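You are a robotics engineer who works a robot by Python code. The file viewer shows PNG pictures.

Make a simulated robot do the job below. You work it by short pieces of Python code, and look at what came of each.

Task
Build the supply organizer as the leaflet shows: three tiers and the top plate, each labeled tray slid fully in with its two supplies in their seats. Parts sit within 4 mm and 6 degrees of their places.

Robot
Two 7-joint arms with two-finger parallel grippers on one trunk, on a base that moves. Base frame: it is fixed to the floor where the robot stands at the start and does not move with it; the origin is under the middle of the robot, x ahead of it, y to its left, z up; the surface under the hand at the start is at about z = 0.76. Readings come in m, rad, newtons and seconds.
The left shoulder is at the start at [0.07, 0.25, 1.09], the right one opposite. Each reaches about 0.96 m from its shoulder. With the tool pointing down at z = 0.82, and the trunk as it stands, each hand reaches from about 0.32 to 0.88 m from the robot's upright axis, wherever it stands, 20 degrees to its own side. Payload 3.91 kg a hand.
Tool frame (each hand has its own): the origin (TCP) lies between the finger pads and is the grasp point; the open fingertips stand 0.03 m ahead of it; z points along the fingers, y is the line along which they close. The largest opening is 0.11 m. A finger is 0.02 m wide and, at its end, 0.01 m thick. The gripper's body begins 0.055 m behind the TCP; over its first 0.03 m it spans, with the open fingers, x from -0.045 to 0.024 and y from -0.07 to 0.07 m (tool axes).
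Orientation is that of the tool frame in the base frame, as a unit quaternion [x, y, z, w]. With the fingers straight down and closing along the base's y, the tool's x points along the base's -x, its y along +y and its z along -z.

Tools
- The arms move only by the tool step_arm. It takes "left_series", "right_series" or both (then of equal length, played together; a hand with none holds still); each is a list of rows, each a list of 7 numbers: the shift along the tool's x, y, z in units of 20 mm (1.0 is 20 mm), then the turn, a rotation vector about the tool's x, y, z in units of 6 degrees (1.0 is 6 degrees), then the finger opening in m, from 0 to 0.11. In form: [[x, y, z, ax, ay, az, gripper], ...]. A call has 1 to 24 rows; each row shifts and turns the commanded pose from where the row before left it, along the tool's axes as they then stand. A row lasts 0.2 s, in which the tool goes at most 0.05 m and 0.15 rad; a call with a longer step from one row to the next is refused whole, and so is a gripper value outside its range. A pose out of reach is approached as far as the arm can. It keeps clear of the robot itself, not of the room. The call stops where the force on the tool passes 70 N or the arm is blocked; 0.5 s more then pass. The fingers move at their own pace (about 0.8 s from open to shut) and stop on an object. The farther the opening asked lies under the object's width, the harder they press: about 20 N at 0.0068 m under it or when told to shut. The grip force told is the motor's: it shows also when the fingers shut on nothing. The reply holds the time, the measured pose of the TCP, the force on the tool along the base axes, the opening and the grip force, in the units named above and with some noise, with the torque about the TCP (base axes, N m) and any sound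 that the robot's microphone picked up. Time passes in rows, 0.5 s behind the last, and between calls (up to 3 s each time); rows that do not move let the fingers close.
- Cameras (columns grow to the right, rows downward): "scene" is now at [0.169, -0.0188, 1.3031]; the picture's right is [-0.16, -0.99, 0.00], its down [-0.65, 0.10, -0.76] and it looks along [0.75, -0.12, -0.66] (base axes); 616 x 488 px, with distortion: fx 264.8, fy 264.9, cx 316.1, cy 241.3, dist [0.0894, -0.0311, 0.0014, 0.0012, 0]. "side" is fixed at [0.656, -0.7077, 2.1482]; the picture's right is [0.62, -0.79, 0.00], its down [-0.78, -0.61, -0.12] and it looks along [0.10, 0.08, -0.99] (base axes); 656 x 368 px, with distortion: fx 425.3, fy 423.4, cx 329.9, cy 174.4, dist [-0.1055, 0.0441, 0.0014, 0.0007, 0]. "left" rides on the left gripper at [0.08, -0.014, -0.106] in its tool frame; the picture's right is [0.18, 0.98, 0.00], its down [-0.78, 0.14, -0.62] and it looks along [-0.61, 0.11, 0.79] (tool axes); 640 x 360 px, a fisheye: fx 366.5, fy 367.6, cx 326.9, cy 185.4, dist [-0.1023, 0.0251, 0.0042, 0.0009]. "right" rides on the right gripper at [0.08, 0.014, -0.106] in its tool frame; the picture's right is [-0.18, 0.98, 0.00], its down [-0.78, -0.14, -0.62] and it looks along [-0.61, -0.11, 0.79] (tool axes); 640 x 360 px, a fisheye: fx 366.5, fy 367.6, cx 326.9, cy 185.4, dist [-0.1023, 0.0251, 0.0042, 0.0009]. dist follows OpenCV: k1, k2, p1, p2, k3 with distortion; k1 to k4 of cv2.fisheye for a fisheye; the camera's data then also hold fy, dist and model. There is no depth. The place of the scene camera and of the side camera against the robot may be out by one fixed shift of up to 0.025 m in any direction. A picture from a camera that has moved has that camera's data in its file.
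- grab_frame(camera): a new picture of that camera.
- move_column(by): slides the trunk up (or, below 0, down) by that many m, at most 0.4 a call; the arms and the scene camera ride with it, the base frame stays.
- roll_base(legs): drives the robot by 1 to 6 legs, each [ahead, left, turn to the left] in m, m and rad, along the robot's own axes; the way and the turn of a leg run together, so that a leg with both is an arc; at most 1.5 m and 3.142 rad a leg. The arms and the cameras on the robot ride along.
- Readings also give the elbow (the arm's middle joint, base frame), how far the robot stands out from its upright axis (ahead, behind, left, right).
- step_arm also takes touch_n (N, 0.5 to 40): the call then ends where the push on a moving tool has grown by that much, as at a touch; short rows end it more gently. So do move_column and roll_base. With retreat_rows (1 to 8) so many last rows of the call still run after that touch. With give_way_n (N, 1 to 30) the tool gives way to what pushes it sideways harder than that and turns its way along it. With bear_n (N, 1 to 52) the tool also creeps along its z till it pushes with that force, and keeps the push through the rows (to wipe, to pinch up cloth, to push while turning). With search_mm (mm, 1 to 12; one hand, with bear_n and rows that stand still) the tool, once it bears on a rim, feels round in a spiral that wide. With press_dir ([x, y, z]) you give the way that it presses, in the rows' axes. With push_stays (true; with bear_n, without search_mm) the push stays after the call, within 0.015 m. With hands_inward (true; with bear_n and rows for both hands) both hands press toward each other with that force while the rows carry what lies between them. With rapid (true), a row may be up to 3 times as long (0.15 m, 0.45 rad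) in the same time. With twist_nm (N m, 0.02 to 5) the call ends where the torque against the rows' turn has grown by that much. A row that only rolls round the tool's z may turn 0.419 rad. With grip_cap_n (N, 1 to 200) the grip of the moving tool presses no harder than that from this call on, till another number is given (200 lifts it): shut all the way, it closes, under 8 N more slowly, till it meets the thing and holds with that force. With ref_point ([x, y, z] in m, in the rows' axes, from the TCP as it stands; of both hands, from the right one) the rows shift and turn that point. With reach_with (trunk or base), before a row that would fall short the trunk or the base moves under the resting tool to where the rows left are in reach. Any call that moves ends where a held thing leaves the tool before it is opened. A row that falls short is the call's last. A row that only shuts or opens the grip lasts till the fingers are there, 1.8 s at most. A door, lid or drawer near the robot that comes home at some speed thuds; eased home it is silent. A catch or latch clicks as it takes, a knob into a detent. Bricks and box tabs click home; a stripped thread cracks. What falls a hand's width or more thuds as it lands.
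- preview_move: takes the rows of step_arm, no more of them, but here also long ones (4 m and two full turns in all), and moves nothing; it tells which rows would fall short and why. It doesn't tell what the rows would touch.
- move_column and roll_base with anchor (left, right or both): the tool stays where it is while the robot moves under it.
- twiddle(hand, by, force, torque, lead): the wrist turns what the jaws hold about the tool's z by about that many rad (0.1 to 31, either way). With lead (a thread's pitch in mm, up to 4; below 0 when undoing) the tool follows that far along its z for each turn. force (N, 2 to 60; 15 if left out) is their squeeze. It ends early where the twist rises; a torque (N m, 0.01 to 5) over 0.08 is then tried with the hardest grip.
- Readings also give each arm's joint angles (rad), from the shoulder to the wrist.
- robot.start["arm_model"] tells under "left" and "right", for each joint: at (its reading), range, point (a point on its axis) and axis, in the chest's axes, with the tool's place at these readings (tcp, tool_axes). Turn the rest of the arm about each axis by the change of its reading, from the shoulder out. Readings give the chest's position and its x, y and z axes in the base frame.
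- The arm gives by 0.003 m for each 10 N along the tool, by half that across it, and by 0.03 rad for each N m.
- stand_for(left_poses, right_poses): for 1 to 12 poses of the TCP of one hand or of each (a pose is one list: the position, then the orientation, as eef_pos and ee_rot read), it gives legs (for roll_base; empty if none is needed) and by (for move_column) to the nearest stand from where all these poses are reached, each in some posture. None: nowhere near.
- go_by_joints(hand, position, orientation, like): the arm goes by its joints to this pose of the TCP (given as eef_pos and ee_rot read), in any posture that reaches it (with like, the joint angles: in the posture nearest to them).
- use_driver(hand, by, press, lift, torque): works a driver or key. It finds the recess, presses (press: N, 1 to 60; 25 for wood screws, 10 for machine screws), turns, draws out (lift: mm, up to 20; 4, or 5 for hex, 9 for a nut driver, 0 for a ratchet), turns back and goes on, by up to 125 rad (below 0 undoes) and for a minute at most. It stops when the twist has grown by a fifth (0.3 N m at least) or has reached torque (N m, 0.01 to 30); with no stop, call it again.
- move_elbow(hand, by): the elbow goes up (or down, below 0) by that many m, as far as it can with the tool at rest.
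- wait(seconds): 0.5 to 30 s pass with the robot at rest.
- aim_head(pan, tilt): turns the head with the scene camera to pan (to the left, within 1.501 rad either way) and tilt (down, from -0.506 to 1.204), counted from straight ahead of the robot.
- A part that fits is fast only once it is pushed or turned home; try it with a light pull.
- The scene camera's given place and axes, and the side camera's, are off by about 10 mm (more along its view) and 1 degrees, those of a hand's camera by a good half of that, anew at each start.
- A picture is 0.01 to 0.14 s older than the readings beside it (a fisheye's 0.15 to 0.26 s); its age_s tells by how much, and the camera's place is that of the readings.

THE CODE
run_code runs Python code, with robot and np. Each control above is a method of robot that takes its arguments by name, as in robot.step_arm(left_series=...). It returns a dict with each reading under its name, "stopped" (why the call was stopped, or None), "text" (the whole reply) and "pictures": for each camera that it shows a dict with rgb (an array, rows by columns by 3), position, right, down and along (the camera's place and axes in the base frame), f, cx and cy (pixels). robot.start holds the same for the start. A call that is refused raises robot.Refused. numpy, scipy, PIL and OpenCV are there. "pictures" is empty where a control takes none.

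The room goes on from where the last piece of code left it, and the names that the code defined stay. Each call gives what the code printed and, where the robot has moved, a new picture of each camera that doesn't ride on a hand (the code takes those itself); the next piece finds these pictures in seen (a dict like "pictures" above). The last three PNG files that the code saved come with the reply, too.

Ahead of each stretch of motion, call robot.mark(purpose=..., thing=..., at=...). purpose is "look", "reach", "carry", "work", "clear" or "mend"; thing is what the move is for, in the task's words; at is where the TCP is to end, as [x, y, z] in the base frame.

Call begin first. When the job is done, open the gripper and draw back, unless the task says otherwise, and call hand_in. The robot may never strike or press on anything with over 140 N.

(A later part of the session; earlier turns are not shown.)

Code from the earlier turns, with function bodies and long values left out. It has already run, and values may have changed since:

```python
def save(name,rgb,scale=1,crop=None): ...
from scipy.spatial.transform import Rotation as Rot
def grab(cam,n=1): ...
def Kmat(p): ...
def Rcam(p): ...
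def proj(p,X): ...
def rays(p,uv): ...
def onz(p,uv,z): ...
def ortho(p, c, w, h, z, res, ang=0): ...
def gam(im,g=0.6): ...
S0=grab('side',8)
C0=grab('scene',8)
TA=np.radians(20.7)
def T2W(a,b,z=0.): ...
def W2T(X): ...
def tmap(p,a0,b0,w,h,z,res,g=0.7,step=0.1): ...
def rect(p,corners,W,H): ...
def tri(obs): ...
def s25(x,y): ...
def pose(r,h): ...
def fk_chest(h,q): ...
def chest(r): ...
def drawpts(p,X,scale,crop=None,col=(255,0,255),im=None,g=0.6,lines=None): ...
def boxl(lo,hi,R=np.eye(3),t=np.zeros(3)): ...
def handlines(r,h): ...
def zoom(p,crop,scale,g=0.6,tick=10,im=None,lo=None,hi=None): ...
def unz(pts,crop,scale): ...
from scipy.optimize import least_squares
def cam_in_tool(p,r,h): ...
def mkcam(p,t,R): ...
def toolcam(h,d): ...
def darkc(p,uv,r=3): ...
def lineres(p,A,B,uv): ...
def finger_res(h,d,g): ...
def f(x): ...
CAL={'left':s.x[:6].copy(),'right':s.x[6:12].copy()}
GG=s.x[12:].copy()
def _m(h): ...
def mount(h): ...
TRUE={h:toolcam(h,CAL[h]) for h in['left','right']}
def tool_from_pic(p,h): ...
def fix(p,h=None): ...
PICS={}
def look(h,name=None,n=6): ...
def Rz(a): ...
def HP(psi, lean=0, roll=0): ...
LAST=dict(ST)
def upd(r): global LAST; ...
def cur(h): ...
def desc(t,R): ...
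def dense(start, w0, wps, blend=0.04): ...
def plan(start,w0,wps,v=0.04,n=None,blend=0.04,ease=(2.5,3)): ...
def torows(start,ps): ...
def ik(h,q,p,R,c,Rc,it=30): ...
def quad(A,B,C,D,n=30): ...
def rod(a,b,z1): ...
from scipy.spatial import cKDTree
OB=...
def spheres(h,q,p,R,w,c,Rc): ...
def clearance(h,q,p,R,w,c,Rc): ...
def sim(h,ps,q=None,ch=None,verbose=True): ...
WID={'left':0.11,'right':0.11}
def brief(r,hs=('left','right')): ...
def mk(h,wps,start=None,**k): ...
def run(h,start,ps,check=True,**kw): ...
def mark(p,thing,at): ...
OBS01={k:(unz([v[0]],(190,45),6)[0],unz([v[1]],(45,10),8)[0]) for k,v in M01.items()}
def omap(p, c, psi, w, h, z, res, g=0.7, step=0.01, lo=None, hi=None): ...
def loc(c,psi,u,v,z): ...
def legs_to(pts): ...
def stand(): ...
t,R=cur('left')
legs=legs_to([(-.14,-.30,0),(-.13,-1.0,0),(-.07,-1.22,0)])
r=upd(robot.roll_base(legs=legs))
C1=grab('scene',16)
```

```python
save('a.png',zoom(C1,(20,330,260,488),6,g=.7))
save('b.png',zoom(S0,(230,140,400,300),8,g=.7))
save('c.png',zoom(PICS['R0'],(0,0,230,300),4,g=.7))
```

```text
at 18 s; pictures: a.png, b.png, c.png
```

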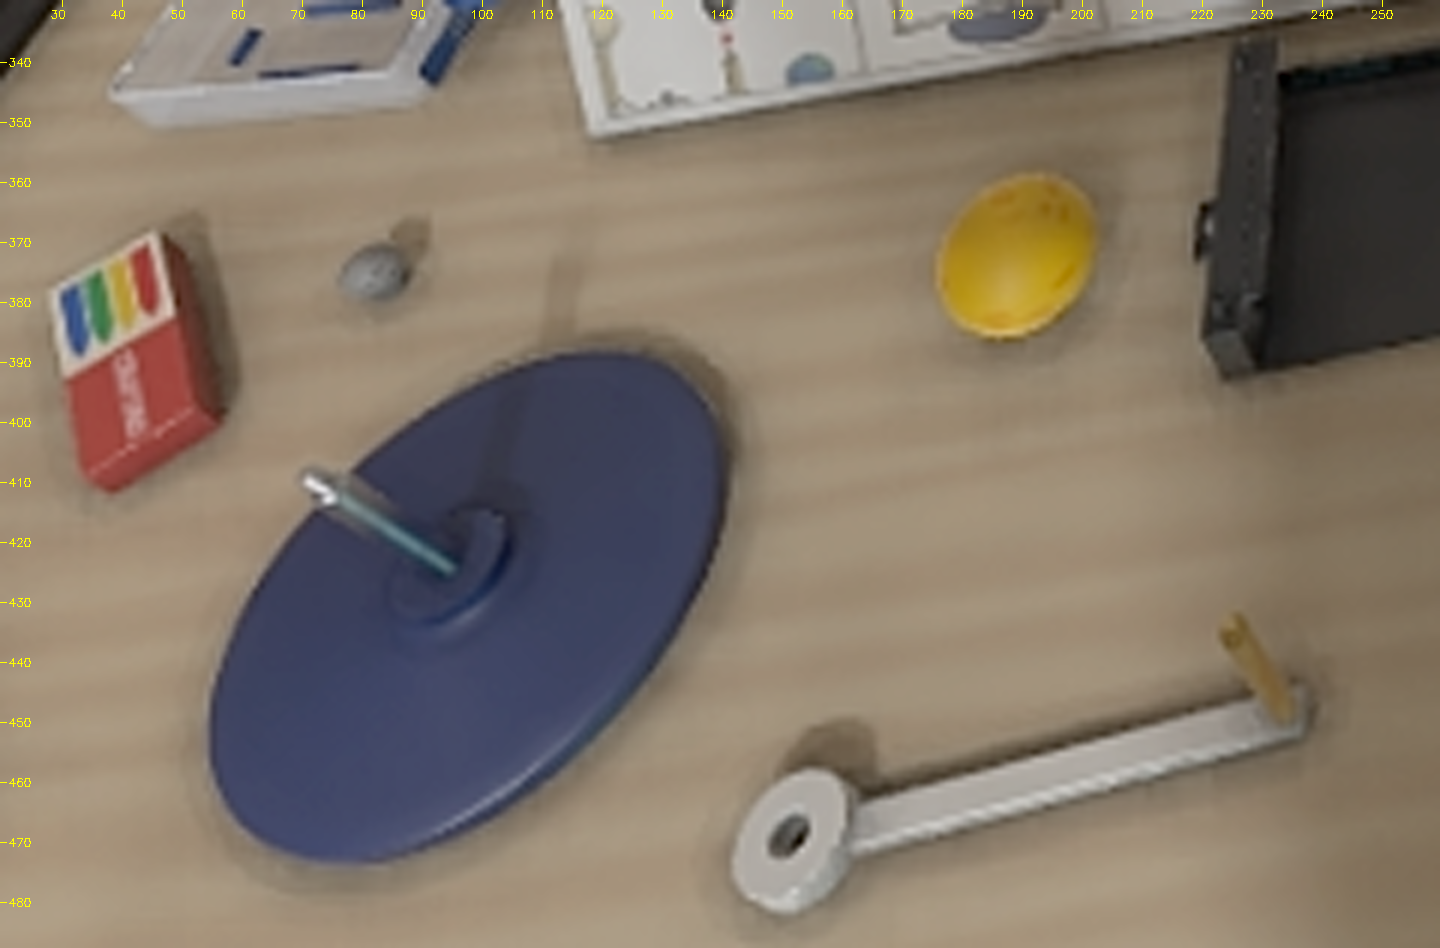

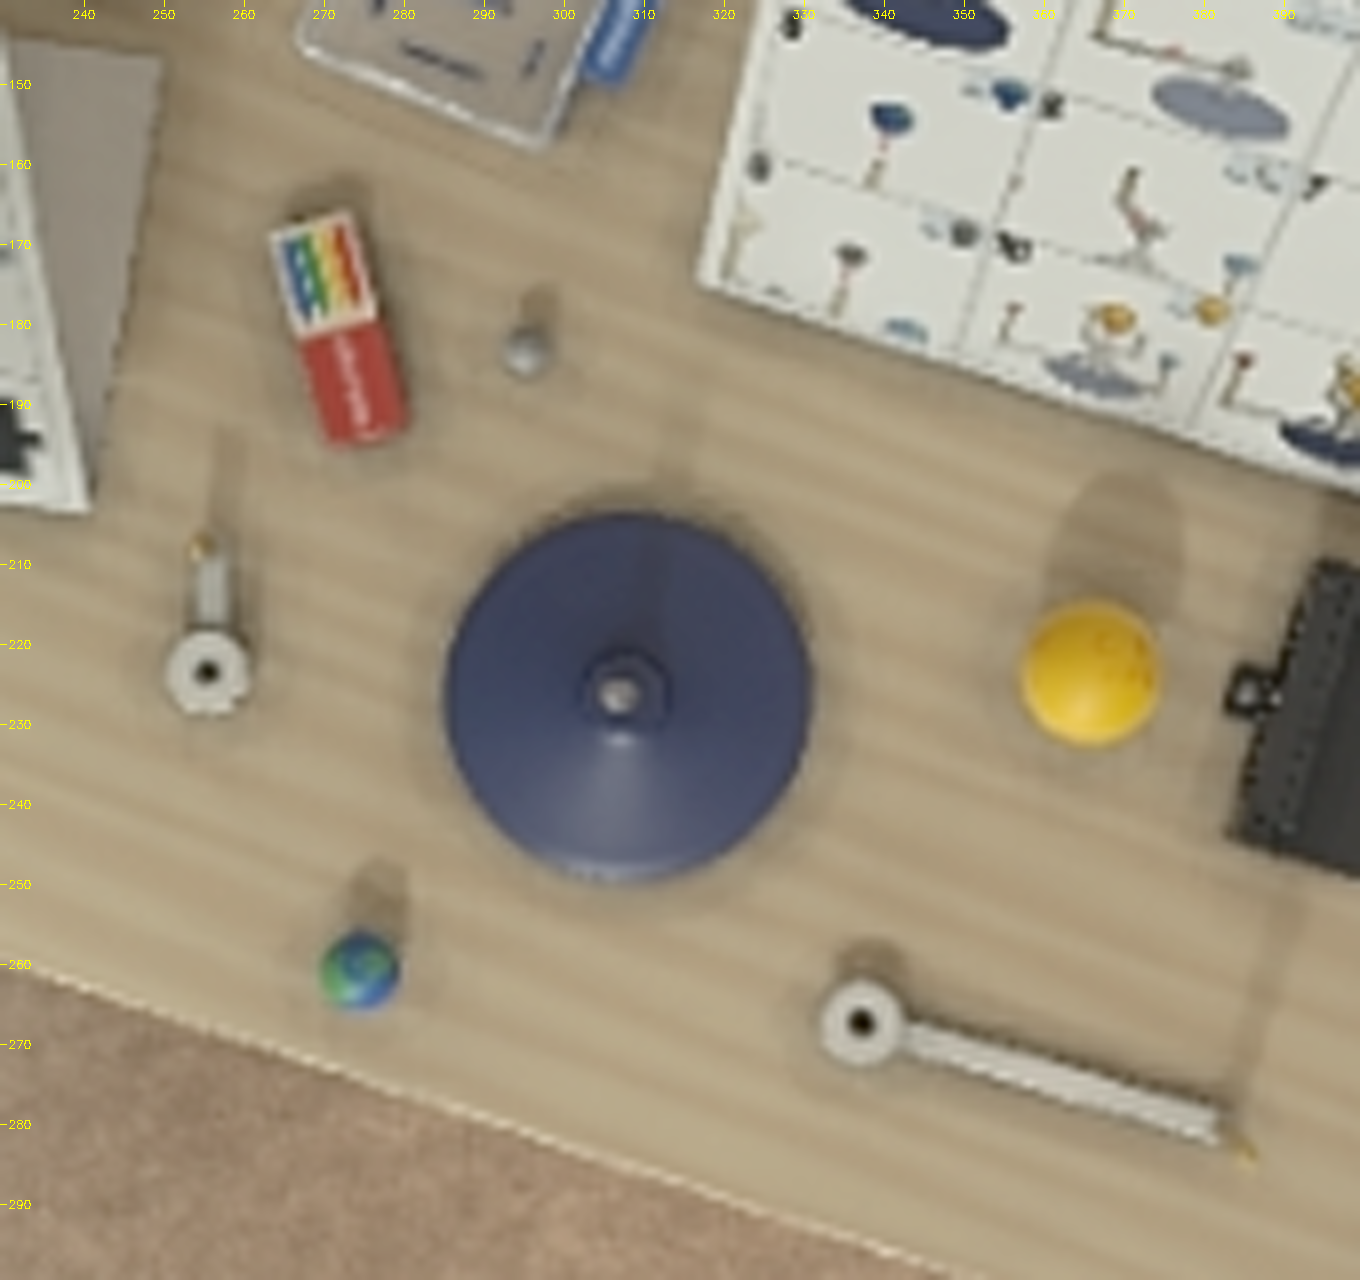

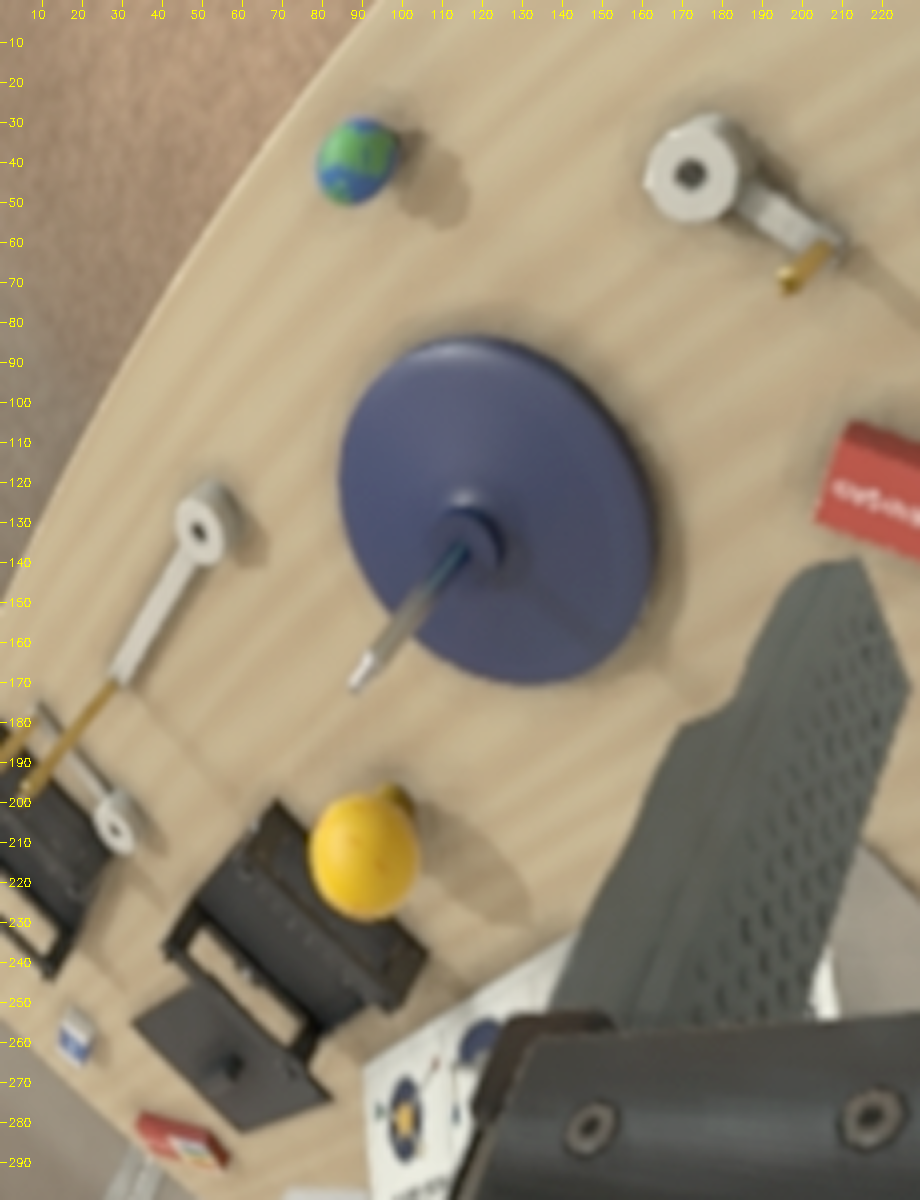

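```python
from scipy.sparse import lil_matrix
PICS['C0']=C0;PICS['C1']=C1;PICS['S0']=S0
OBS={}  # name -> {pic:(uv,sigma)}
def ob(pic,crop,scale,d,sig=0.4):
    for k,v in d.items(): OBS.setdefault(k,{})[pic]=(unz([v],crop,scale)[0],sig)
ob('R4',(300,0),5,{'peg1':(580,434),'peg2':(547,570),'pl_fl':(940,163),'pl_fr':(511,148),'h_fl':(926,140),'h_fr':(533,125),'er1':(955,381),'cr2_a':(344,221),'cr2_b':(379,132),'cr2_c':(204,172),'cr2_d':(245,79),'pBR':(1094,139),'lsun':(1267,222),'lgreen':(1175,196)})
ob('C1',(270,240),8,{'peg1':(593,386),'peg2':(600,288),'pl_fl':(276,628),'pl_fr':(692,608),'h_fl':(293,642),'h_fr':(680,626),'h_nl':(307,921),'h_nr':(735,897),'er1':(250,438),'er2':(1071,940),'cr2_a':(846,537),'cr2_b':(825,600),'cr2_c':(969,578),'cr2_d':(950,652),'tape2':(239,264),'pBR':(93,680),'lgreen':(30,605),'earR':(165,918)})
ob('S0',(430,150),8,{'peg1':(626,443),'peg2':(693,339),'pl_fl':(236,543),'pl_fr':(580,698),'h_nr':(467,946),'er1':(303,362),'er2':(686,1097),'cr2_a':(741,713),'cr2_b':(680,770),'cr2_c':(816,799),'cr2_d':(758,853),'tape2':(378,160),'pBR':(77,511),'lgreen':(55,458)})
ob('L4',(30,0),7,{'h_nl':(1028,124),'h_fl':(1470,389),'h_nr':(737,693),'h_fr':(1119,933),'pl_fl':(1530,377),'pl_fr':(1139,973)},0.3)
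ob('L4',(0,0),2,{'er1':(603,172),'er2':(208,288),'pBR':(539,12)},0.7)
ob('C1',(20,330),6,{'sun':(1017,256),'hubL':(789,835),'pinL':(1230,636),'pinL0':(1283,718),'moon':(375,272),'pBL':(592,137),'cr1_a':(159,231),'cr1_b':(47,291),'cr1_c':(177,315),'cr1_d':(63,380),'post':(310,480)})
ob('S0',(230,140),8,{'sun':(1091,672),'hubL':(862,1022),'pinL':(1248,1155),'moon':(526,352),'pBL':(697,288),'cr1_a':(349,209),'cr1_b':(269,232),'cr1_c':(380,318),'cr1_d':(298,340),'post':(617,694),'earth':(360,971),'hubS':(208,671),'sBR':(91,512),'earL':(1246,692)})
ob('R0',(0,0),4,{'sun':(364,855),'hubL':(199,532),'pinL':(22,794),'pinL0':(113,682),'post':(355,687),'earth':(357,162),'hubS':(691,174),'hubM':(116,829),'pBR':(364,1066),'lsun':(404,1118),'t_fl0':(277,800),'t_bl0':(428,956)},0.5)
ob('R0',(190,80),8,{'cr1_a':(600,588),'cr1_c':(352,494),'cr1_d':(409,327)})
ob('R0',(0,0),2,{'sBR':(478,72)},.7)
ob('C1',(200,310),8,{'hubM':(650,787),'pinM':(649,1125),'lsun':(484,28),'t_fl0':(190,668),'t_fr0':(715,562),'t_fl1':(165,608),'t_bl1':(203,216),'t_br1':(677,144)})
ob('S0',(365,195),10,{'hubM':(517,807),'pinM':(456,1077),'lsun':(627,70),'t_fl0':(182,492),'t_fr1':(661,646),'t_br1':(764,290)})
ob('C0',(496,150),8,{'sun':(336,558),'hubL':(747,901),'hubM':(925,596),'post':(361,630),'pBR':(337,366),'lsun':(259,296),'t_fl0':(523,645),'t_bl0':(207,490),'t_fr1':(797,450),'pl_fr':(636,252),'pl_fl':(404,320)},.5)
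ob('C0',(0,0),1,{'earth':(566,302),'tape1':(246.5,290)},.8); ob('C0',(260,170),5,{'sBR':(992,605),'moon':(998,361)},.6)
ob('S0',(120,60),6,{'tape1':(111,203),'O':(236,163)},.5); ob('L0',(0,0),1,{'tape1':(230.5,13.5)},1.)
for k,(u1,u0) in OBS01.items():
    if k in('rib1 front','rib2 front','rib3 front','rib3 back','stop1 c','stop2 c','band top l','band bot l','band top r','handle back l','S','C','O','rib4 back'):
        OBS.setdefault(k,{})['L1']=(u1,.4); OBS[k]['L0']=(u0,.4)
FIXC={'scene':np.zeros(6),'side':np.zeros(6)}
def kind(n): return {'L':'left','R':'right','C':'scene','S':'side'}[n[0]]
def camfor(n,cal,dn=None):
    raw=PICS[n].get('raw',PICS[n]); k=kind(n)
    if k in('left','right'):
        t,R=tool_from_pic(raw,k)
        if dn is not None: t=t+dn[:3]; R=Rot.from_rotvec(dn[3:]).as_matrix()@R
        tc,Rc_=toolcam(k,cal[k]); q=mkcam(raw,t+R@tc,R@Rc_); q['tool']=(t,R); q['hand']=k
    else:
        R=Rcam(raw); d=cal[k]; q=mkcam(raw,raw['position']+R@d[:3],R@Rot.from_rotvec(d[3:]).as_matrix())
        if dn is not None: q['position']=q['position']+dn[:3]
    q['raw']=raw; return q
def BA(verbose=True,sp=.0004,sr=.0008):
    names=[k for k,v in OBS.items() if len(v)>=2]; pics=sorted({p for k in names for p in OBS[k]})
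    X0=np.array([tri([(PICS[p],u) for p,(u,s) in OBS[k].items()])[0] for k in names]); npc=len(pics)
    per={p:[(i,OBS[k][p]) for i,k in enumerate(names) if p in OBS[k]] for p in pics}
    def unpack(x): return {'left':x[:6],'right':x[6:12],'scene':x[12:18],'side':x[18:24]},x[24:31],x[31:31+6*npc].reshape(-1,6),x[31+6*npc:].reshape(-1,3)
    def f(x):
        cal,g,dn,X=unpack(x); res=[]
        for j,p in enumerate(pics):
            c=camfor(p,cal,dn[j]); idx=[i for i,_ in per[p]]
            res.append(((proj(c,X[idx])-np.array([o[0] for _,o in per[p]]))/np.array([o[1] for _,o in per[p]])[:,None]).ravel())
        res+=[finger_res('left',cal['left'],g),finger_res('right',cal['right'],g),x[:3]/.01,x[3:6]/.015,x[6:9]/.01,x[9:12]/.015,x[12:15]/.02,x[15:18]/.02,x[18:21]/.02,x[21:24]/.02,[(g[1]-.03)/.001,g[6]/.0002],dn[:,:3].ravel()/sp,dn[:,3:].ravel()/sr]
        return np.concatenate(res)
    x0=np.r_[CAL['left'],CAL['right'],FIXC['scene'],FIXC['side'],GG,np.zeros(6*npc),X0.ravel()]
    s=least_squares(f,x0,x_scale=0.005,loss='soft_l1',f_scale=1.5,max_nfev=25)
    cal,g,dn,X=unpack(s.x); sd=np.sqrt(np.diag(np.linalg.inv(s.jac.T@s.jac)))
    if verbose:
        print('cost',s.cost,len(s.fun)-len(x0)); 
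        for i,k in enumerate(cal): print(k,cal[k],'+-',sd[6*i:6*i+6])
        print('g',g); o=0
        for j,p in enumerate(pics):
            rr=s.fun[o:o+2*len(per[p])].reshape(-1,2); o+=2*len(per[p]); e=np.linalg.norm(rr,axis=1)
            print(p,np.round(dn[j]*1000,1),'rms %.2f'%np.sqrt((e**2).mean()),[(names[per[p][i][0]],round(e[i],1)) for i in np.where(e>2.5)[0]])
    return cal,g,dict(zip(pics,dn)),dict(zip(names,X))
cal,g,dns,PT=BA()
for k in PT: print(k.ljust(14),W2T(PT[k]))
```

```text
cost 55.92455374035374 178
left [-0.0057  0.0058  0.014  -0.0115 -0.0093  0.0082] +- [0.0004 0.0002 0.0011 0.0009 0.0021 0.0013]
right [ 0.001  -0.0027 -0.004  -0.0009  0.004   0.0068] +- [0.0004 0.0002 0.0012 0.0009 0.0019 0.0009]
scene [-0.0189  0.0016  0.0146  0.0025  0.0057 -0.0028] +- [0.002  0.0033 0.0015 0.0043 0.0019 0.0011]
side [-0.0046 -0.0084  0.001   0.006   0.0006 -0.0017] +- [0.0057 0.0089 0.0026 0.0065 0.0038 0.0011]
g [ 0.0095  0.0297  0.0228 -0.0632  0.025   0.0456  0.0001]
C0 [-0.2  0.2 -0.1  0.  -0.  -0. ] rms 1.38 [('tape1', np.float64(4.6))]
C1 [ 0.2 -0.1  0.1 -0.  -0.   0. ] rms 0.76 []
L0 [ 0.1 -0.3  0.1 -0.3 -0.1 -0.1] rms 0.83 [('O', np.float64(2.7))]
L1 [ 0.1  0.1 -0.   0.1 -0.   0.1] rms 0.32 []
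L4 [ 0.2 -0.  -0.   0.1 -0.3 -0. ] rms 0.54 []
R0 [-0.2 -0.1  0.   0.1  0.1 -0.6] rms 0.72 []
R4 [-0.2  0.2 -0.   0.3  0.3  0.1] rms 0.48 []
S0 [ 0.  0.  0. -0. -0. -0.] rms 0.96 [('O', np.float64(3.2))]
peg1           [ 0.6248 -1.4243  0.7642]
peg2           [ 0.6766 -1.4416  0.7634]
pl_fl          [ 0.5357 -1.2786  0.7631]
pl_fr          [ 0.517  -1.4344  0.7639]
h_fl           [ 0.5266 -1.2847  0.7662]
h_fr           [ 0.5095 -1.4264  0.7656]
er1            [ 0.6158 -1.2813  0.7742]
cr2_a          [ 0.5306 -1.4948  0.7762]
cr2_b          [ 0.5022 -1.4779  0.7771]
cr2_c          [ 0.5069 -1.5354  0.7733]
cr2_d          [ 0.4779 -1.5165  0.7744]
pBR            [ 0.5285 -1.2112  0.7615]
lsun           [ 0.5497 -1.1561  0.8018]
lgreen         [ 0.5435 -1.1919  0.7902]
h_nl           [ 0.4253 -1.2735  0.7668]
h_nr           [ 0.4083 -1.4135  0.7664]
er2            [ 0.3748 -1.5138  0.7738]
tape2          [ 0.7043 -1.289   0.7783]
sun            [ 0.4238 -0.9904  0.7966]
hubL           [ 0.2641 -0.9462  0.7761]
pinL           [ 0.2657 -1.0955  0.8559]
pinL0          [ 0.2652 -1.0954  0.7684]
moon           [ 0.4815 -0.7357  0.7708]
pBL            [ 0.528  -0.7938  0.765 ]
cr1_a          [ 0.5135 -0.6489  0.7758]
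cr1_b          [ 0.4952 -0.62    0.7762]
cr1_c          [ 0.4756 -0.6738  0.7758]
cr1_d          [ 0.4564 -0.6457  0.7763]
post           [ 0.3598 -0.8181  0.8718]
earth          [ 0.2239 -0.7501  0.7793]
hubS           [ 0.3175 -0.6536  0.7755]
sBR            [ 0.3642 -0.5841  0.7641]
hubM           [ 0.3156 -1.1947  0.7747]
t_fl0          [ 0.3783 -1.064   0.7596]
t_bl0          [ 0.5028 -1.0895  0.7459]
pinM           [ 0.2339 -1.1914  0.8168]
t_br1          [ 0.4963 -1.2192  0.7952]
t_fr1          [ 0.3785 -1.2185  0.7971]
tape1          [ 0.6133 -0.12    0.7732]
O              [ 0.6472 -0.189   0.786 ]
rib1 front     [ 0.6078 -0.2276  0.7652]
rib2 front     [ 0.6459 -0.2265  0.7644]
rib3 front     [ 0.6612 -0.2257  0.7647]
rib3 back      [ 0.6634 -0.2801  0.7665]
rib4 back      [ 0.7017 -0.276   0.7693]
stop1 c        [ 0.6302 -0.3016  0.7661]
stop2 c        [ 0.6833 -0.2981  0.7673]
band top l     [ 0.5973 -0.1997  0.7775]
band bot l     [ 0.5976 -0.199   0.765 ]
band top r     [ 0.7076 -0.1946  0.777 ]
handle back l  [ 0.6253 -0.1981  0.7892]
S              [ 0.6344 -0.1887  0.7879]
C              [ 0.6695 -0.1861  0.7908]
at 18 s; pictures: none, as the robot has not moved
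```

```python
def apply(cal,g,dns):
    global GG
    for h in('left','right'): CAL[h]=cal[h].copy(); TRUE[h]=toolcam(h,CAL[h])
    for k in('scene','side'): FIXC[k]=cal[k].copy()
    GG=g.copy()
    for n in list(PICS): PICS[n]=camfor(n,cal,dns.get(n))
apply(cal,g,dns)
save('a.png',np.hstack([omap(PICS[k],(.437,-1.1415),0,.2,.2,.797,.00025,g=.6,hi=170) for k in('C1','S0')]))
save('b.png',np.hstack([omap(PICS[k],(.27,-1.316),4,.2,.2,.797,.00025,g=.6,hi=170) for k in('C1','S0')]))
save('c.png',np.hstack([omap(PICS[k],(.437,-1.1415),0,.2,.2,.762,.00025,g=.6,hi=170) for k in('C1','S0')]))
```

```text
at 18 s; pictures: a.png, b.png, c.png
```

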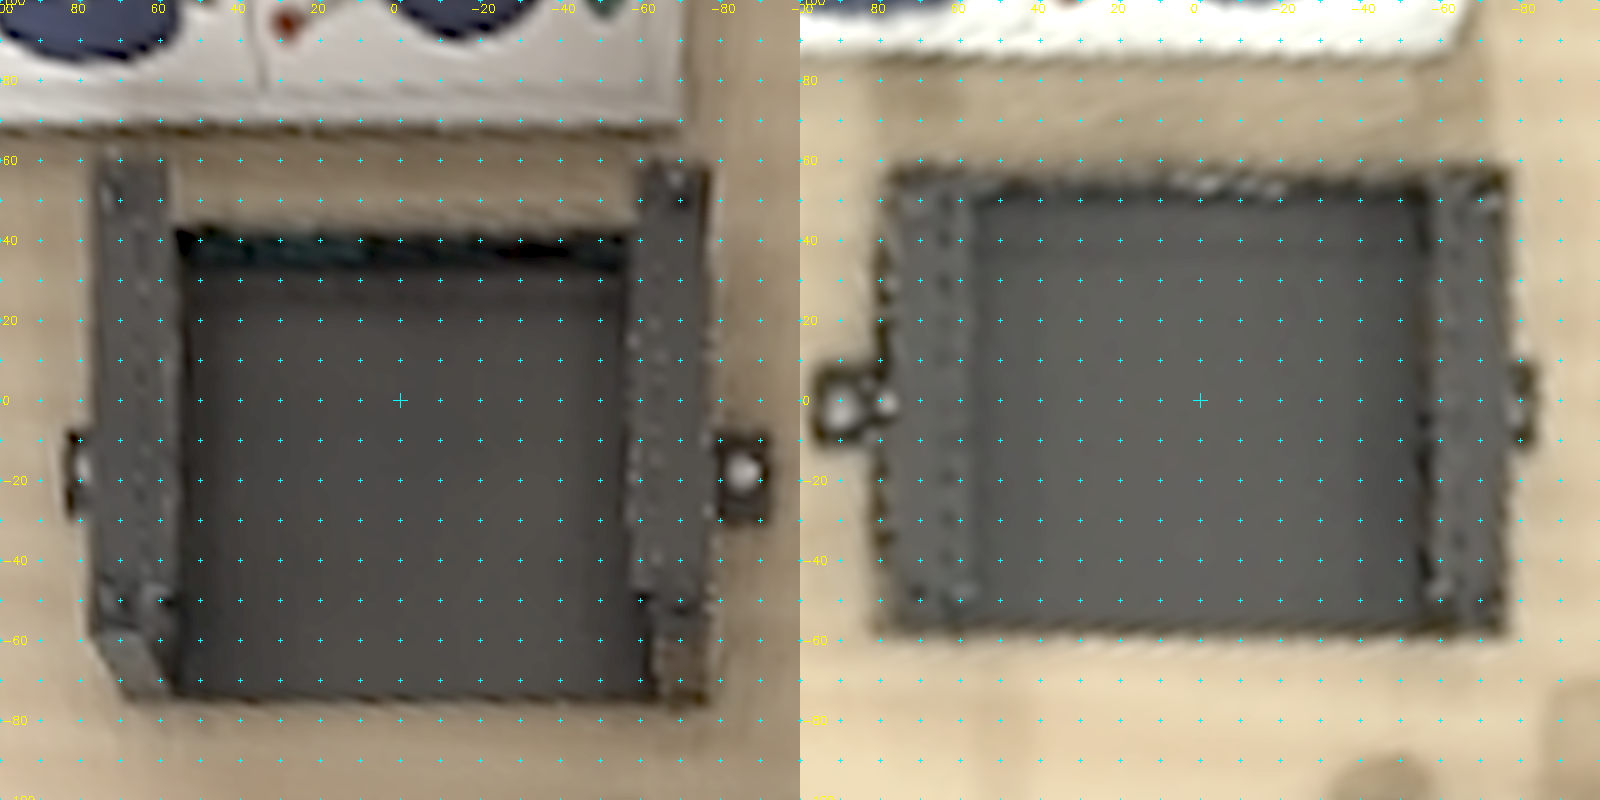

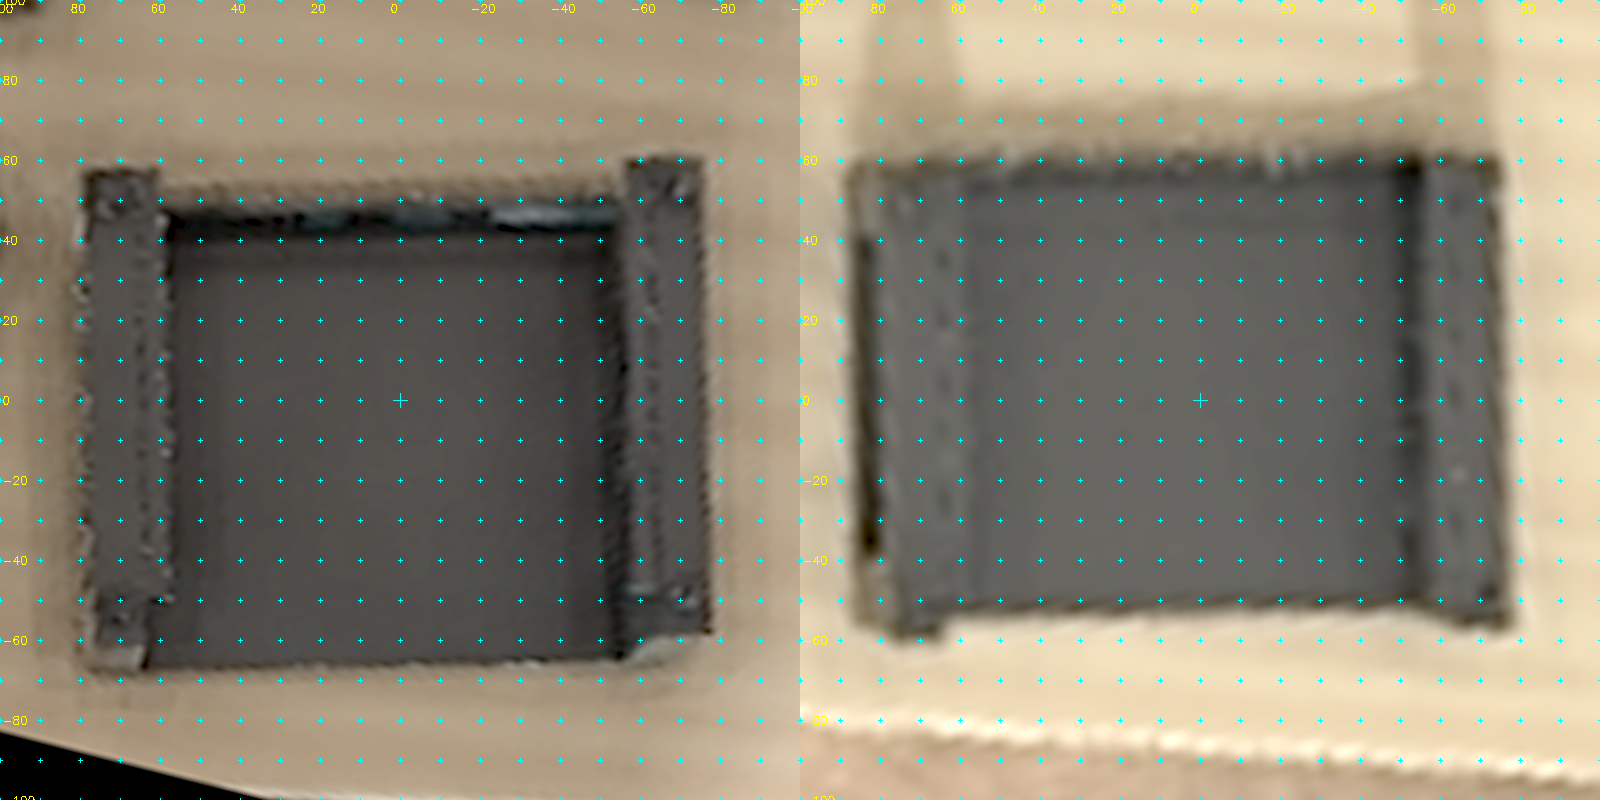

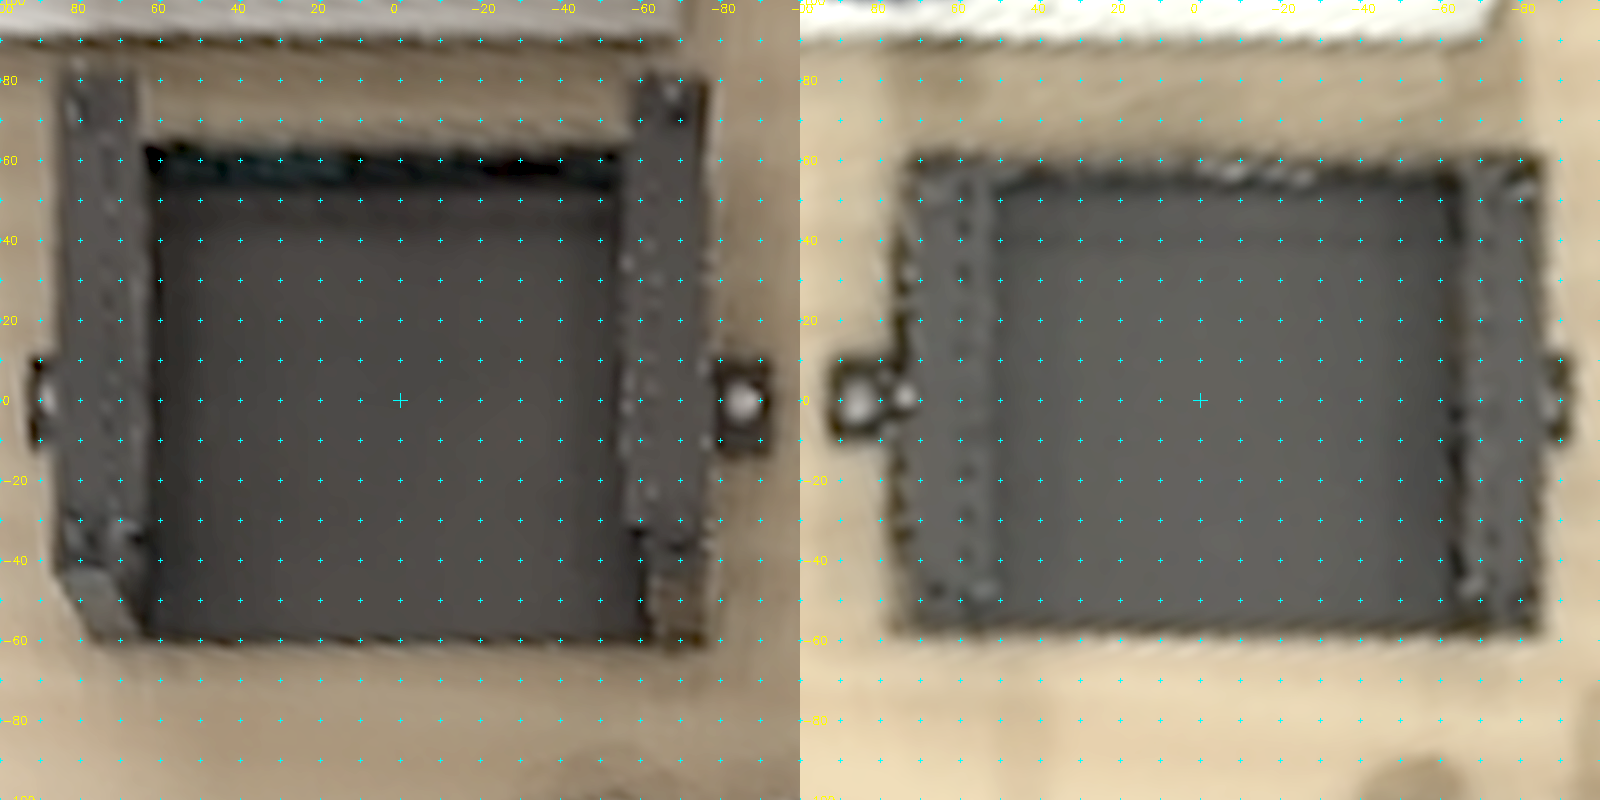

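```python
OB['pins']=np.vstack([rod(.36,-.818,.875),rod(.36,-.64,.82),rod(.2657,-1.0955,.86),rod(.234,-1.191,.822),rod(.424,-.99,.825),rod(.38,-.058,.86)])
OB['planet']=np.vstack([quad((.675,-.794,1.02),(.675,-1.211,1.02),(.528,-1.211,.76),(.528,-.794,.76),45),quad((.675,-.794,1.02),(.675,-1.211,1.02),(.715,-1.211,.76),(.715,-.794,.76),45)])
TREES={k:cKDTree(v) for k,v in OB.items()}
st,ps=mk('right',[(T2W(.30,-1.19,.975),HP(0),.05),(T2W(.2657,-1.0955,.915),HP(0),.04)],v=.045,blend=.08)
q=sim('right',ps); print(robot.preview_move(right_series=torows(st,ps))['text'])
ps2=plan(ps[-1][:2],.04,[(T2W(.2657,-1.0955,.84),HP(0),.03),(T2W(.2657,-1.0655,.84),HP(0),.03),(T2W(.2657,-1.0655,.91),HP(0),.03),(T2W(.28,-1.193,.88),HP(0),.03),(T2W(.28,-1.193,.795),HP(0),.03)])
q=sim('right',ps2,q)
st,ps=mk('left',[(T2W(.40,-1.14,1.08),HP(-30),0),(T2W(.263,-1.1415,.88),HP(0),0),(T2W(.263,-1.1415,.80),HP(0),0)],v=.045,blend=.08)
sim('left',ps); print(robot.preview_move(left_series=torows(st,ps))['text'])
```

```text
right n 16 ikerr 0.0002 margin 0.00 q [ 1.16 -0.01 -1.62  1.85 -1.98  1.64 -1.31] elbow [ 0.34 -1.46  1.09] {'pins': (0.036, 'finger', 15)}
every row is in reach
right n 12 ikerr 0.0002 margin 0.32 q [ 1.04  0.24 -1.77  1.87 -2.17  1.44 -1.44] elbow [ 0.31 -1.56  1.05] {'pins': (-0.004, 'finger', 3)}
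left n 14 ikerr 0.0001 margin 0.20 q [ 0.87  0.59 -1.62  2.12  0.85 -1.51  1.59] elbow [ 0.25 -0.77  1.03] {'pins': (-0.004, 'body', 13)}
every row is in reach
at 18 s; pictures: scene, side
```

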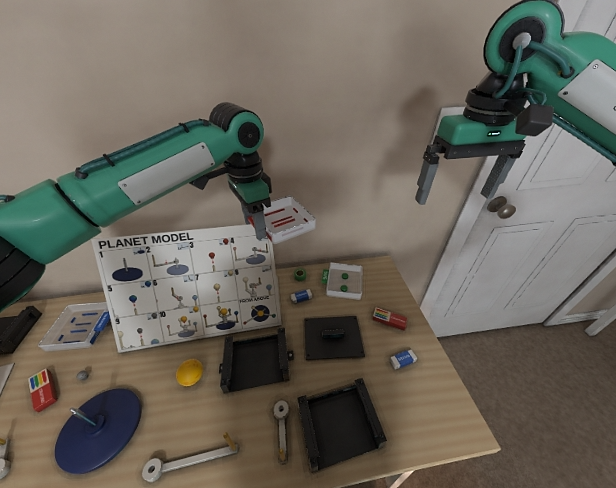

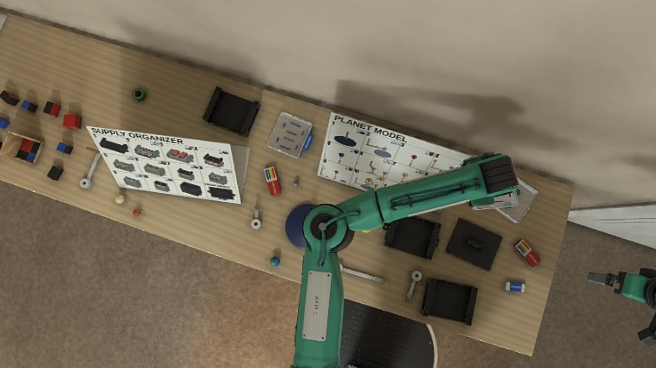

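```python
CMD={}
def run(h,start,ps,check=True,**kw):
    rows=torows(start,ps)
    assert len(rows)<=24,len(rows)
    if check:
        pv=robot.preview_move(**{h+'_series':rows[:24]})['text']
        if 'every row is in reach' not in pv: print('PREVIEW',pv); return None
    r=upd(robot.step_arm(**{h+'_series':rows},**kw)); WID[h]=ps[-1][2]; brief(r,(h,))
    t,R=cur(h); print('  miss mm',np.round(W2T(t-ps[-1][0])*1000,1),'deg',np.round(np.degrees(Rz(-TA)@Rot.from_matrix(R@ps[-1][1].T).as_rotvec()),2))
    CMD[h]=(ps[-1][0].copy(),ps[-1][1].copy()) if r['stopped'] is None else None
    return r
tgt=T2W(.275,-1.115,.965)
st,ps=mk('right',[(tgt,HP(0),.09)],v=.045)
sim('right',ps)
mark('reach','planet arm whose pin blocks the tray lane',tgt)
r=run('right',st,ps)
p=look('right','R5',10); save('a.png',zoom(p,(130,0,530,270),4,g=.6,hi=200))
```

```text
right n 15 ikerr 0.0002 margin 0.00 q [ 1.25  0.03 -1.56  1.92 -1.87  1.68 -1.3 ] elbow [ 0.35 -1.48  1.12] {}
stopped: None | t 22.2
  right T=[ 0.2743 -1.1138  0.9634] psi -0.16 lean 0.07 roll -0.14 | read [ 0.2724 -1.1144  0.9633] F [ 0.5 -0.2 -0.7] Tq [ 0.   -0.05  0.  ] w 0.0911 g 0.1
    q [1.403, 0.019, -1.698, 1.913, -1.775, 1.508, -1.25] elbow [ 0.36 -1.47  1.18]
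  chest [-0.089 -1.222  1.251]
   ["right joints allow a turn about the tool's z of: [4.363, -1.745]"]
  miss mm [-0.7  1.2 -1.6] deg [-0.14 -0.07 -0.16]
at 22 s; pictures: scene, side, a.png
```

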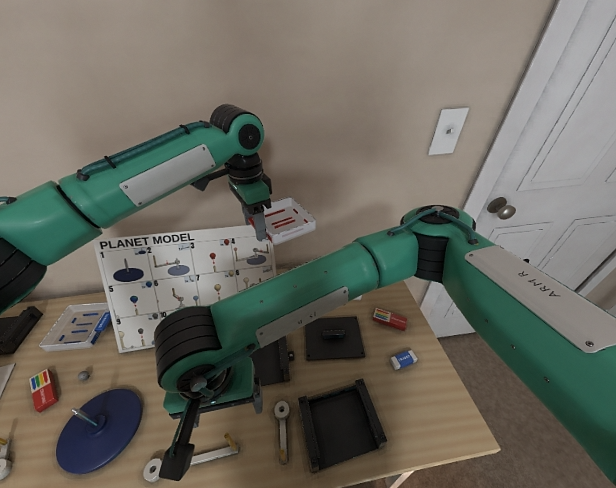

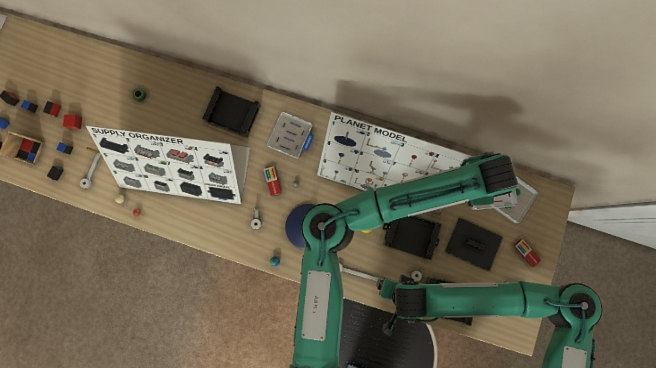

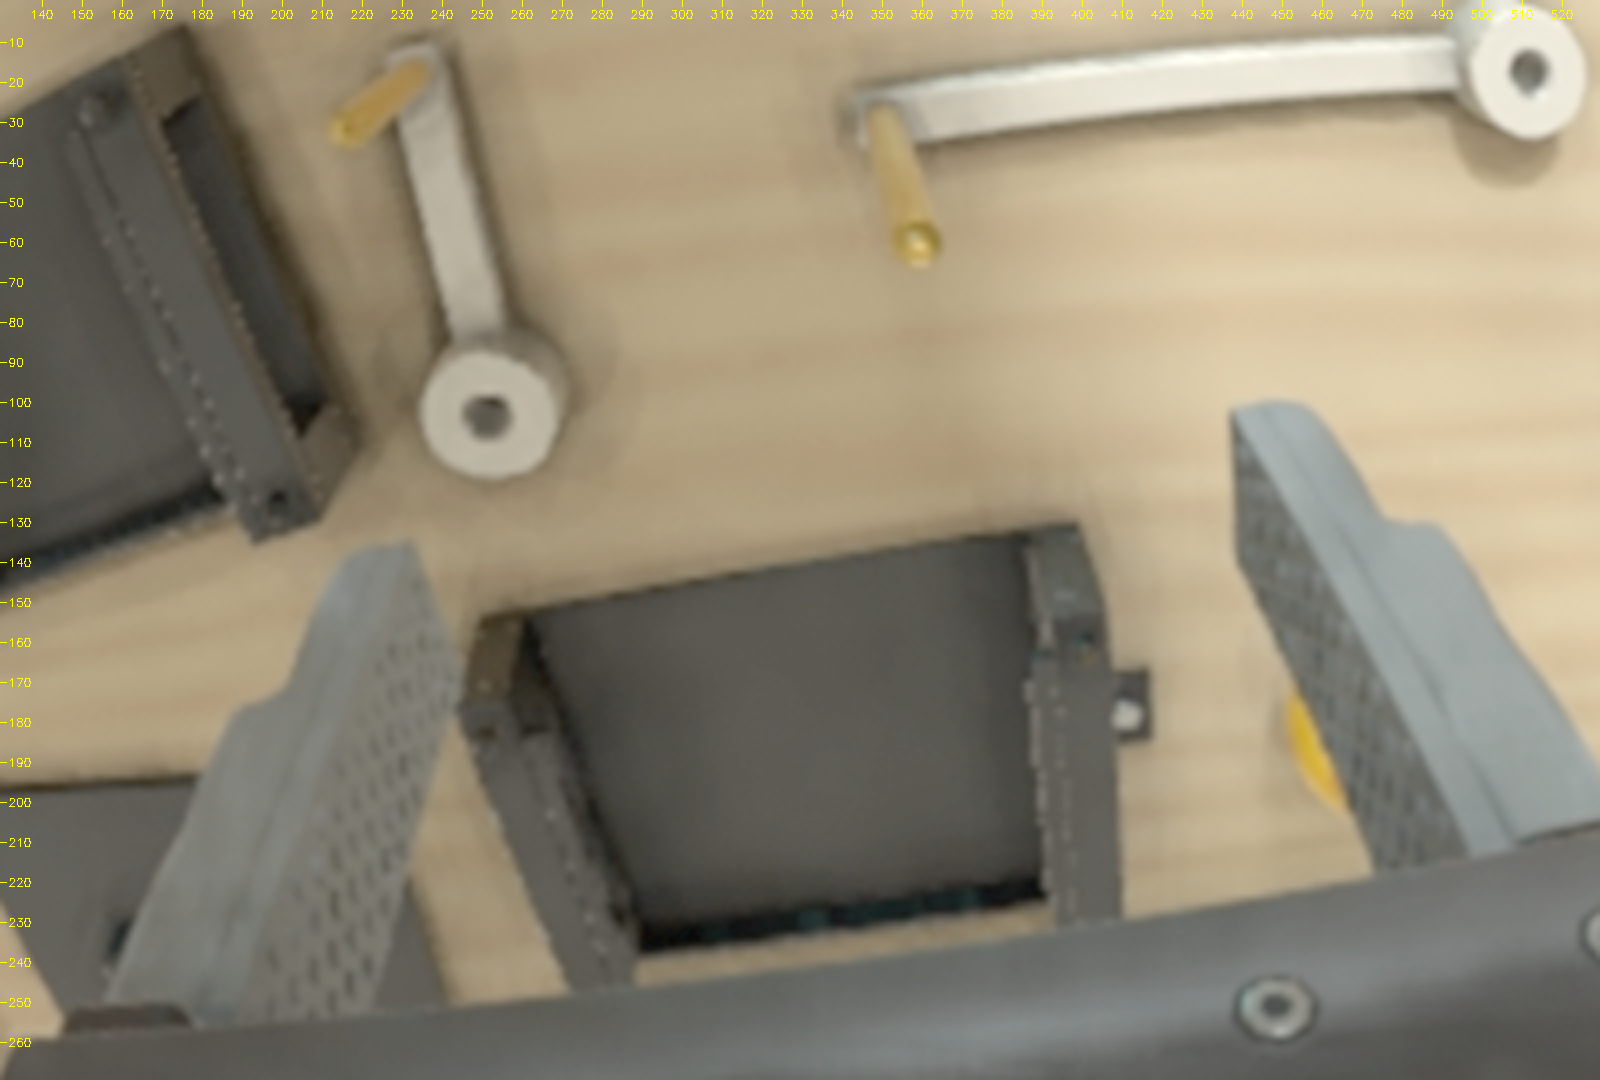

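```python
ob('R5',(130,0),4,{'hubM':(488,416),'hubL':(1529,72),'pinL':(917,243),'pinM':(347,129),'earL':(1128,714),'t_fl0':(1080,523),'t_fr0':(483,618),'t_fl1':(1103,607),'t_fr1':(460,708),'pinL0':(882,112)})
OBS['t_bl0'].pop('C0'); OBS['tape1'].pop('L0')
cal,g,dns,PT=BA(); apply(cal,g,dns)
for k in ['hubM','hubL','pinL','pinL0','pinM','earL','t_fl0','t_fr0','t_fl1','t_fr1','t_br1']: print(k.ljust(14),W2T(PT[k]))
save('a.png',tmap(PICS['R5'],.33,-1.12,.42,.3,.768,.0003,step=.02))
```

```text
cost 51.78876536162464 192
left [-0.0056  0.0058  0.0144 -0.0118 -0.0109  0.0079] +- [0.0004 0.0002 0.0011 0.0009 0.0018 0.0013]
right [ 0.0011 -0.0026 -0.0036 -0.0004  0.0027  0.0069] +- [0.0004 0.0002 0.0011 0.0009 0.0017 0.0009]
scene [-0.0179  0.0014  0.0153  0.0033  0.0052 -0.0031] +- [0.0016 0.0026 0.0014 0.0035 0.0017 0.0011]
side [-0.0039 -0.0128  0.002   0.0028  0.0008 -0.0024] +- [0.0048 0.0087 0.0023 0.0063 0.0033 0.0011]
g [ 0.0095  0.0299  0.0228 -0.0628  0.025   0.0457  0.0001]
C0 [-0.1  0.  -0.1  0.  -0.  -0. ] rms 0.70 []
C1 [ 0.2  0.   0.1 -0.   0.   0. ] rms 0.80 []
L0 [-0.1 -0.3  0.1 -0.4  0.  -0.2] rms 0.84 [('O', np.float64(2.8))]
L1 [ 0.3  0.3 -0.1  0.2 -0.1  0.1] rms 0.35 []
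L4 [ 0.4 -0.1  0.  -0.1 -0.4  0.1] rms 0.59 []
R0 [-0.1 -0.2  0.1 -0.3  0.1 -0.3] rms 0.71 []
R4 [-0.1  0.2  0.   0.3  0.2  0.1] rms 0.47 []
R5 [-0.4  0.1 -0.2  0.1  0.2 -0.1] rms 0.28 []
S0 [ 0.  0. -0.  0. -0. -0.] rms 0.94 [('O', np.float64(2.9))]
hubM           [ 0.3164 -1.1959  0.7753]
hubL           [ 0.2648 -0.9473  0.7761]
pinL           [ 0.2669 -1.0966  0.8565]
pinL0          [ 0.2655 -1.0967  0.7686]
pinM           [ 0.2342 -1.1926  0.819 ]
earL           [ 0.4374 -1.0564  0.7641]
t_fl0          [ 0.3789 -1.0647  0.76  ]
t_fr0          [ 0.3774 -1.2186  0.761 ]
t_fl1          [ 0.3788 -1.0658  0.7985]
t_fr1          [ 0.3793 -1.2184  0.7979]
t_br1          [ 0.497  -1.22    0.7955]
at 22 s; pictures: a.png
```

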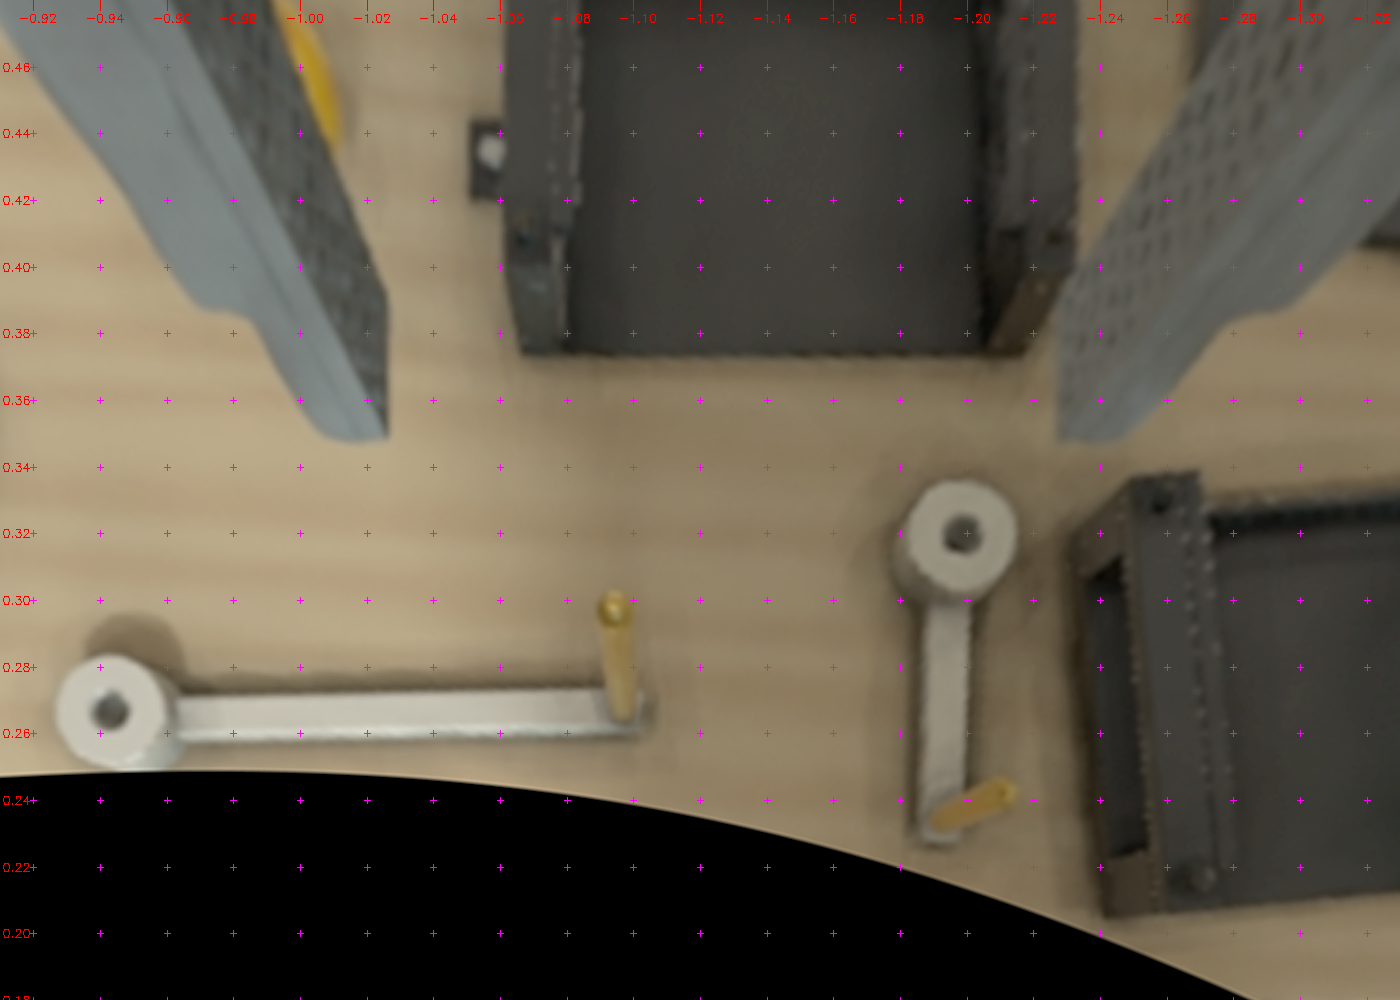

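```python
def go(h,wps,purpose=None,thing=None,tail=(),start=None,kw={},**k):
    st=start or CMD.get(h) or cur(h)
    ps=plan(st,WID[h],wps,**k)
    for w in tail: ps.append((ps[-1][0],ps[-1][1],w))
    if purpose: mark(purpose,thing,ps[-1][0])
    return run(h,st,ps,**kw)
PL=np.array([.2662,-1.0967])
r=go('right',[(T2W(*PL,.905),HP(0),.04),(T2W(*PL,.835),HP(0),.03)],'reach','planet arm whose pin blocks the tray lane',tail=[0.0],v=.03)
p=look('right','R6',10); save('a.png',gam(p['rgb'],.7),2.5)
```

```text
stopped: None | t 24.5
  right T=[ 0.2664 -1.0951  0.834 ] psi -0.18 lean 0.01 roll -0.10 | read [ 0.2638 -1.0937  0.8352] F [ 0.7  0.5 -0.4] Tq [-0.02  0.02  0.01] w 0.0075 g 19.8
    q [1.234, -0.047, -1.883, 1.738, -1.963, 1.354, -1.278] elbow [ 0.34 -1.45  1.11]
  chest [-0.089 -1.221  1.251]
   ["right joints allow a turn about the tool's z of: [4.887, -1.745]"]
  miss mm [ 0.2  1.6 -1. ] deg [-0.1  -0.01 -0.18]
at 25 s; pictures: scene, side, a.png
```

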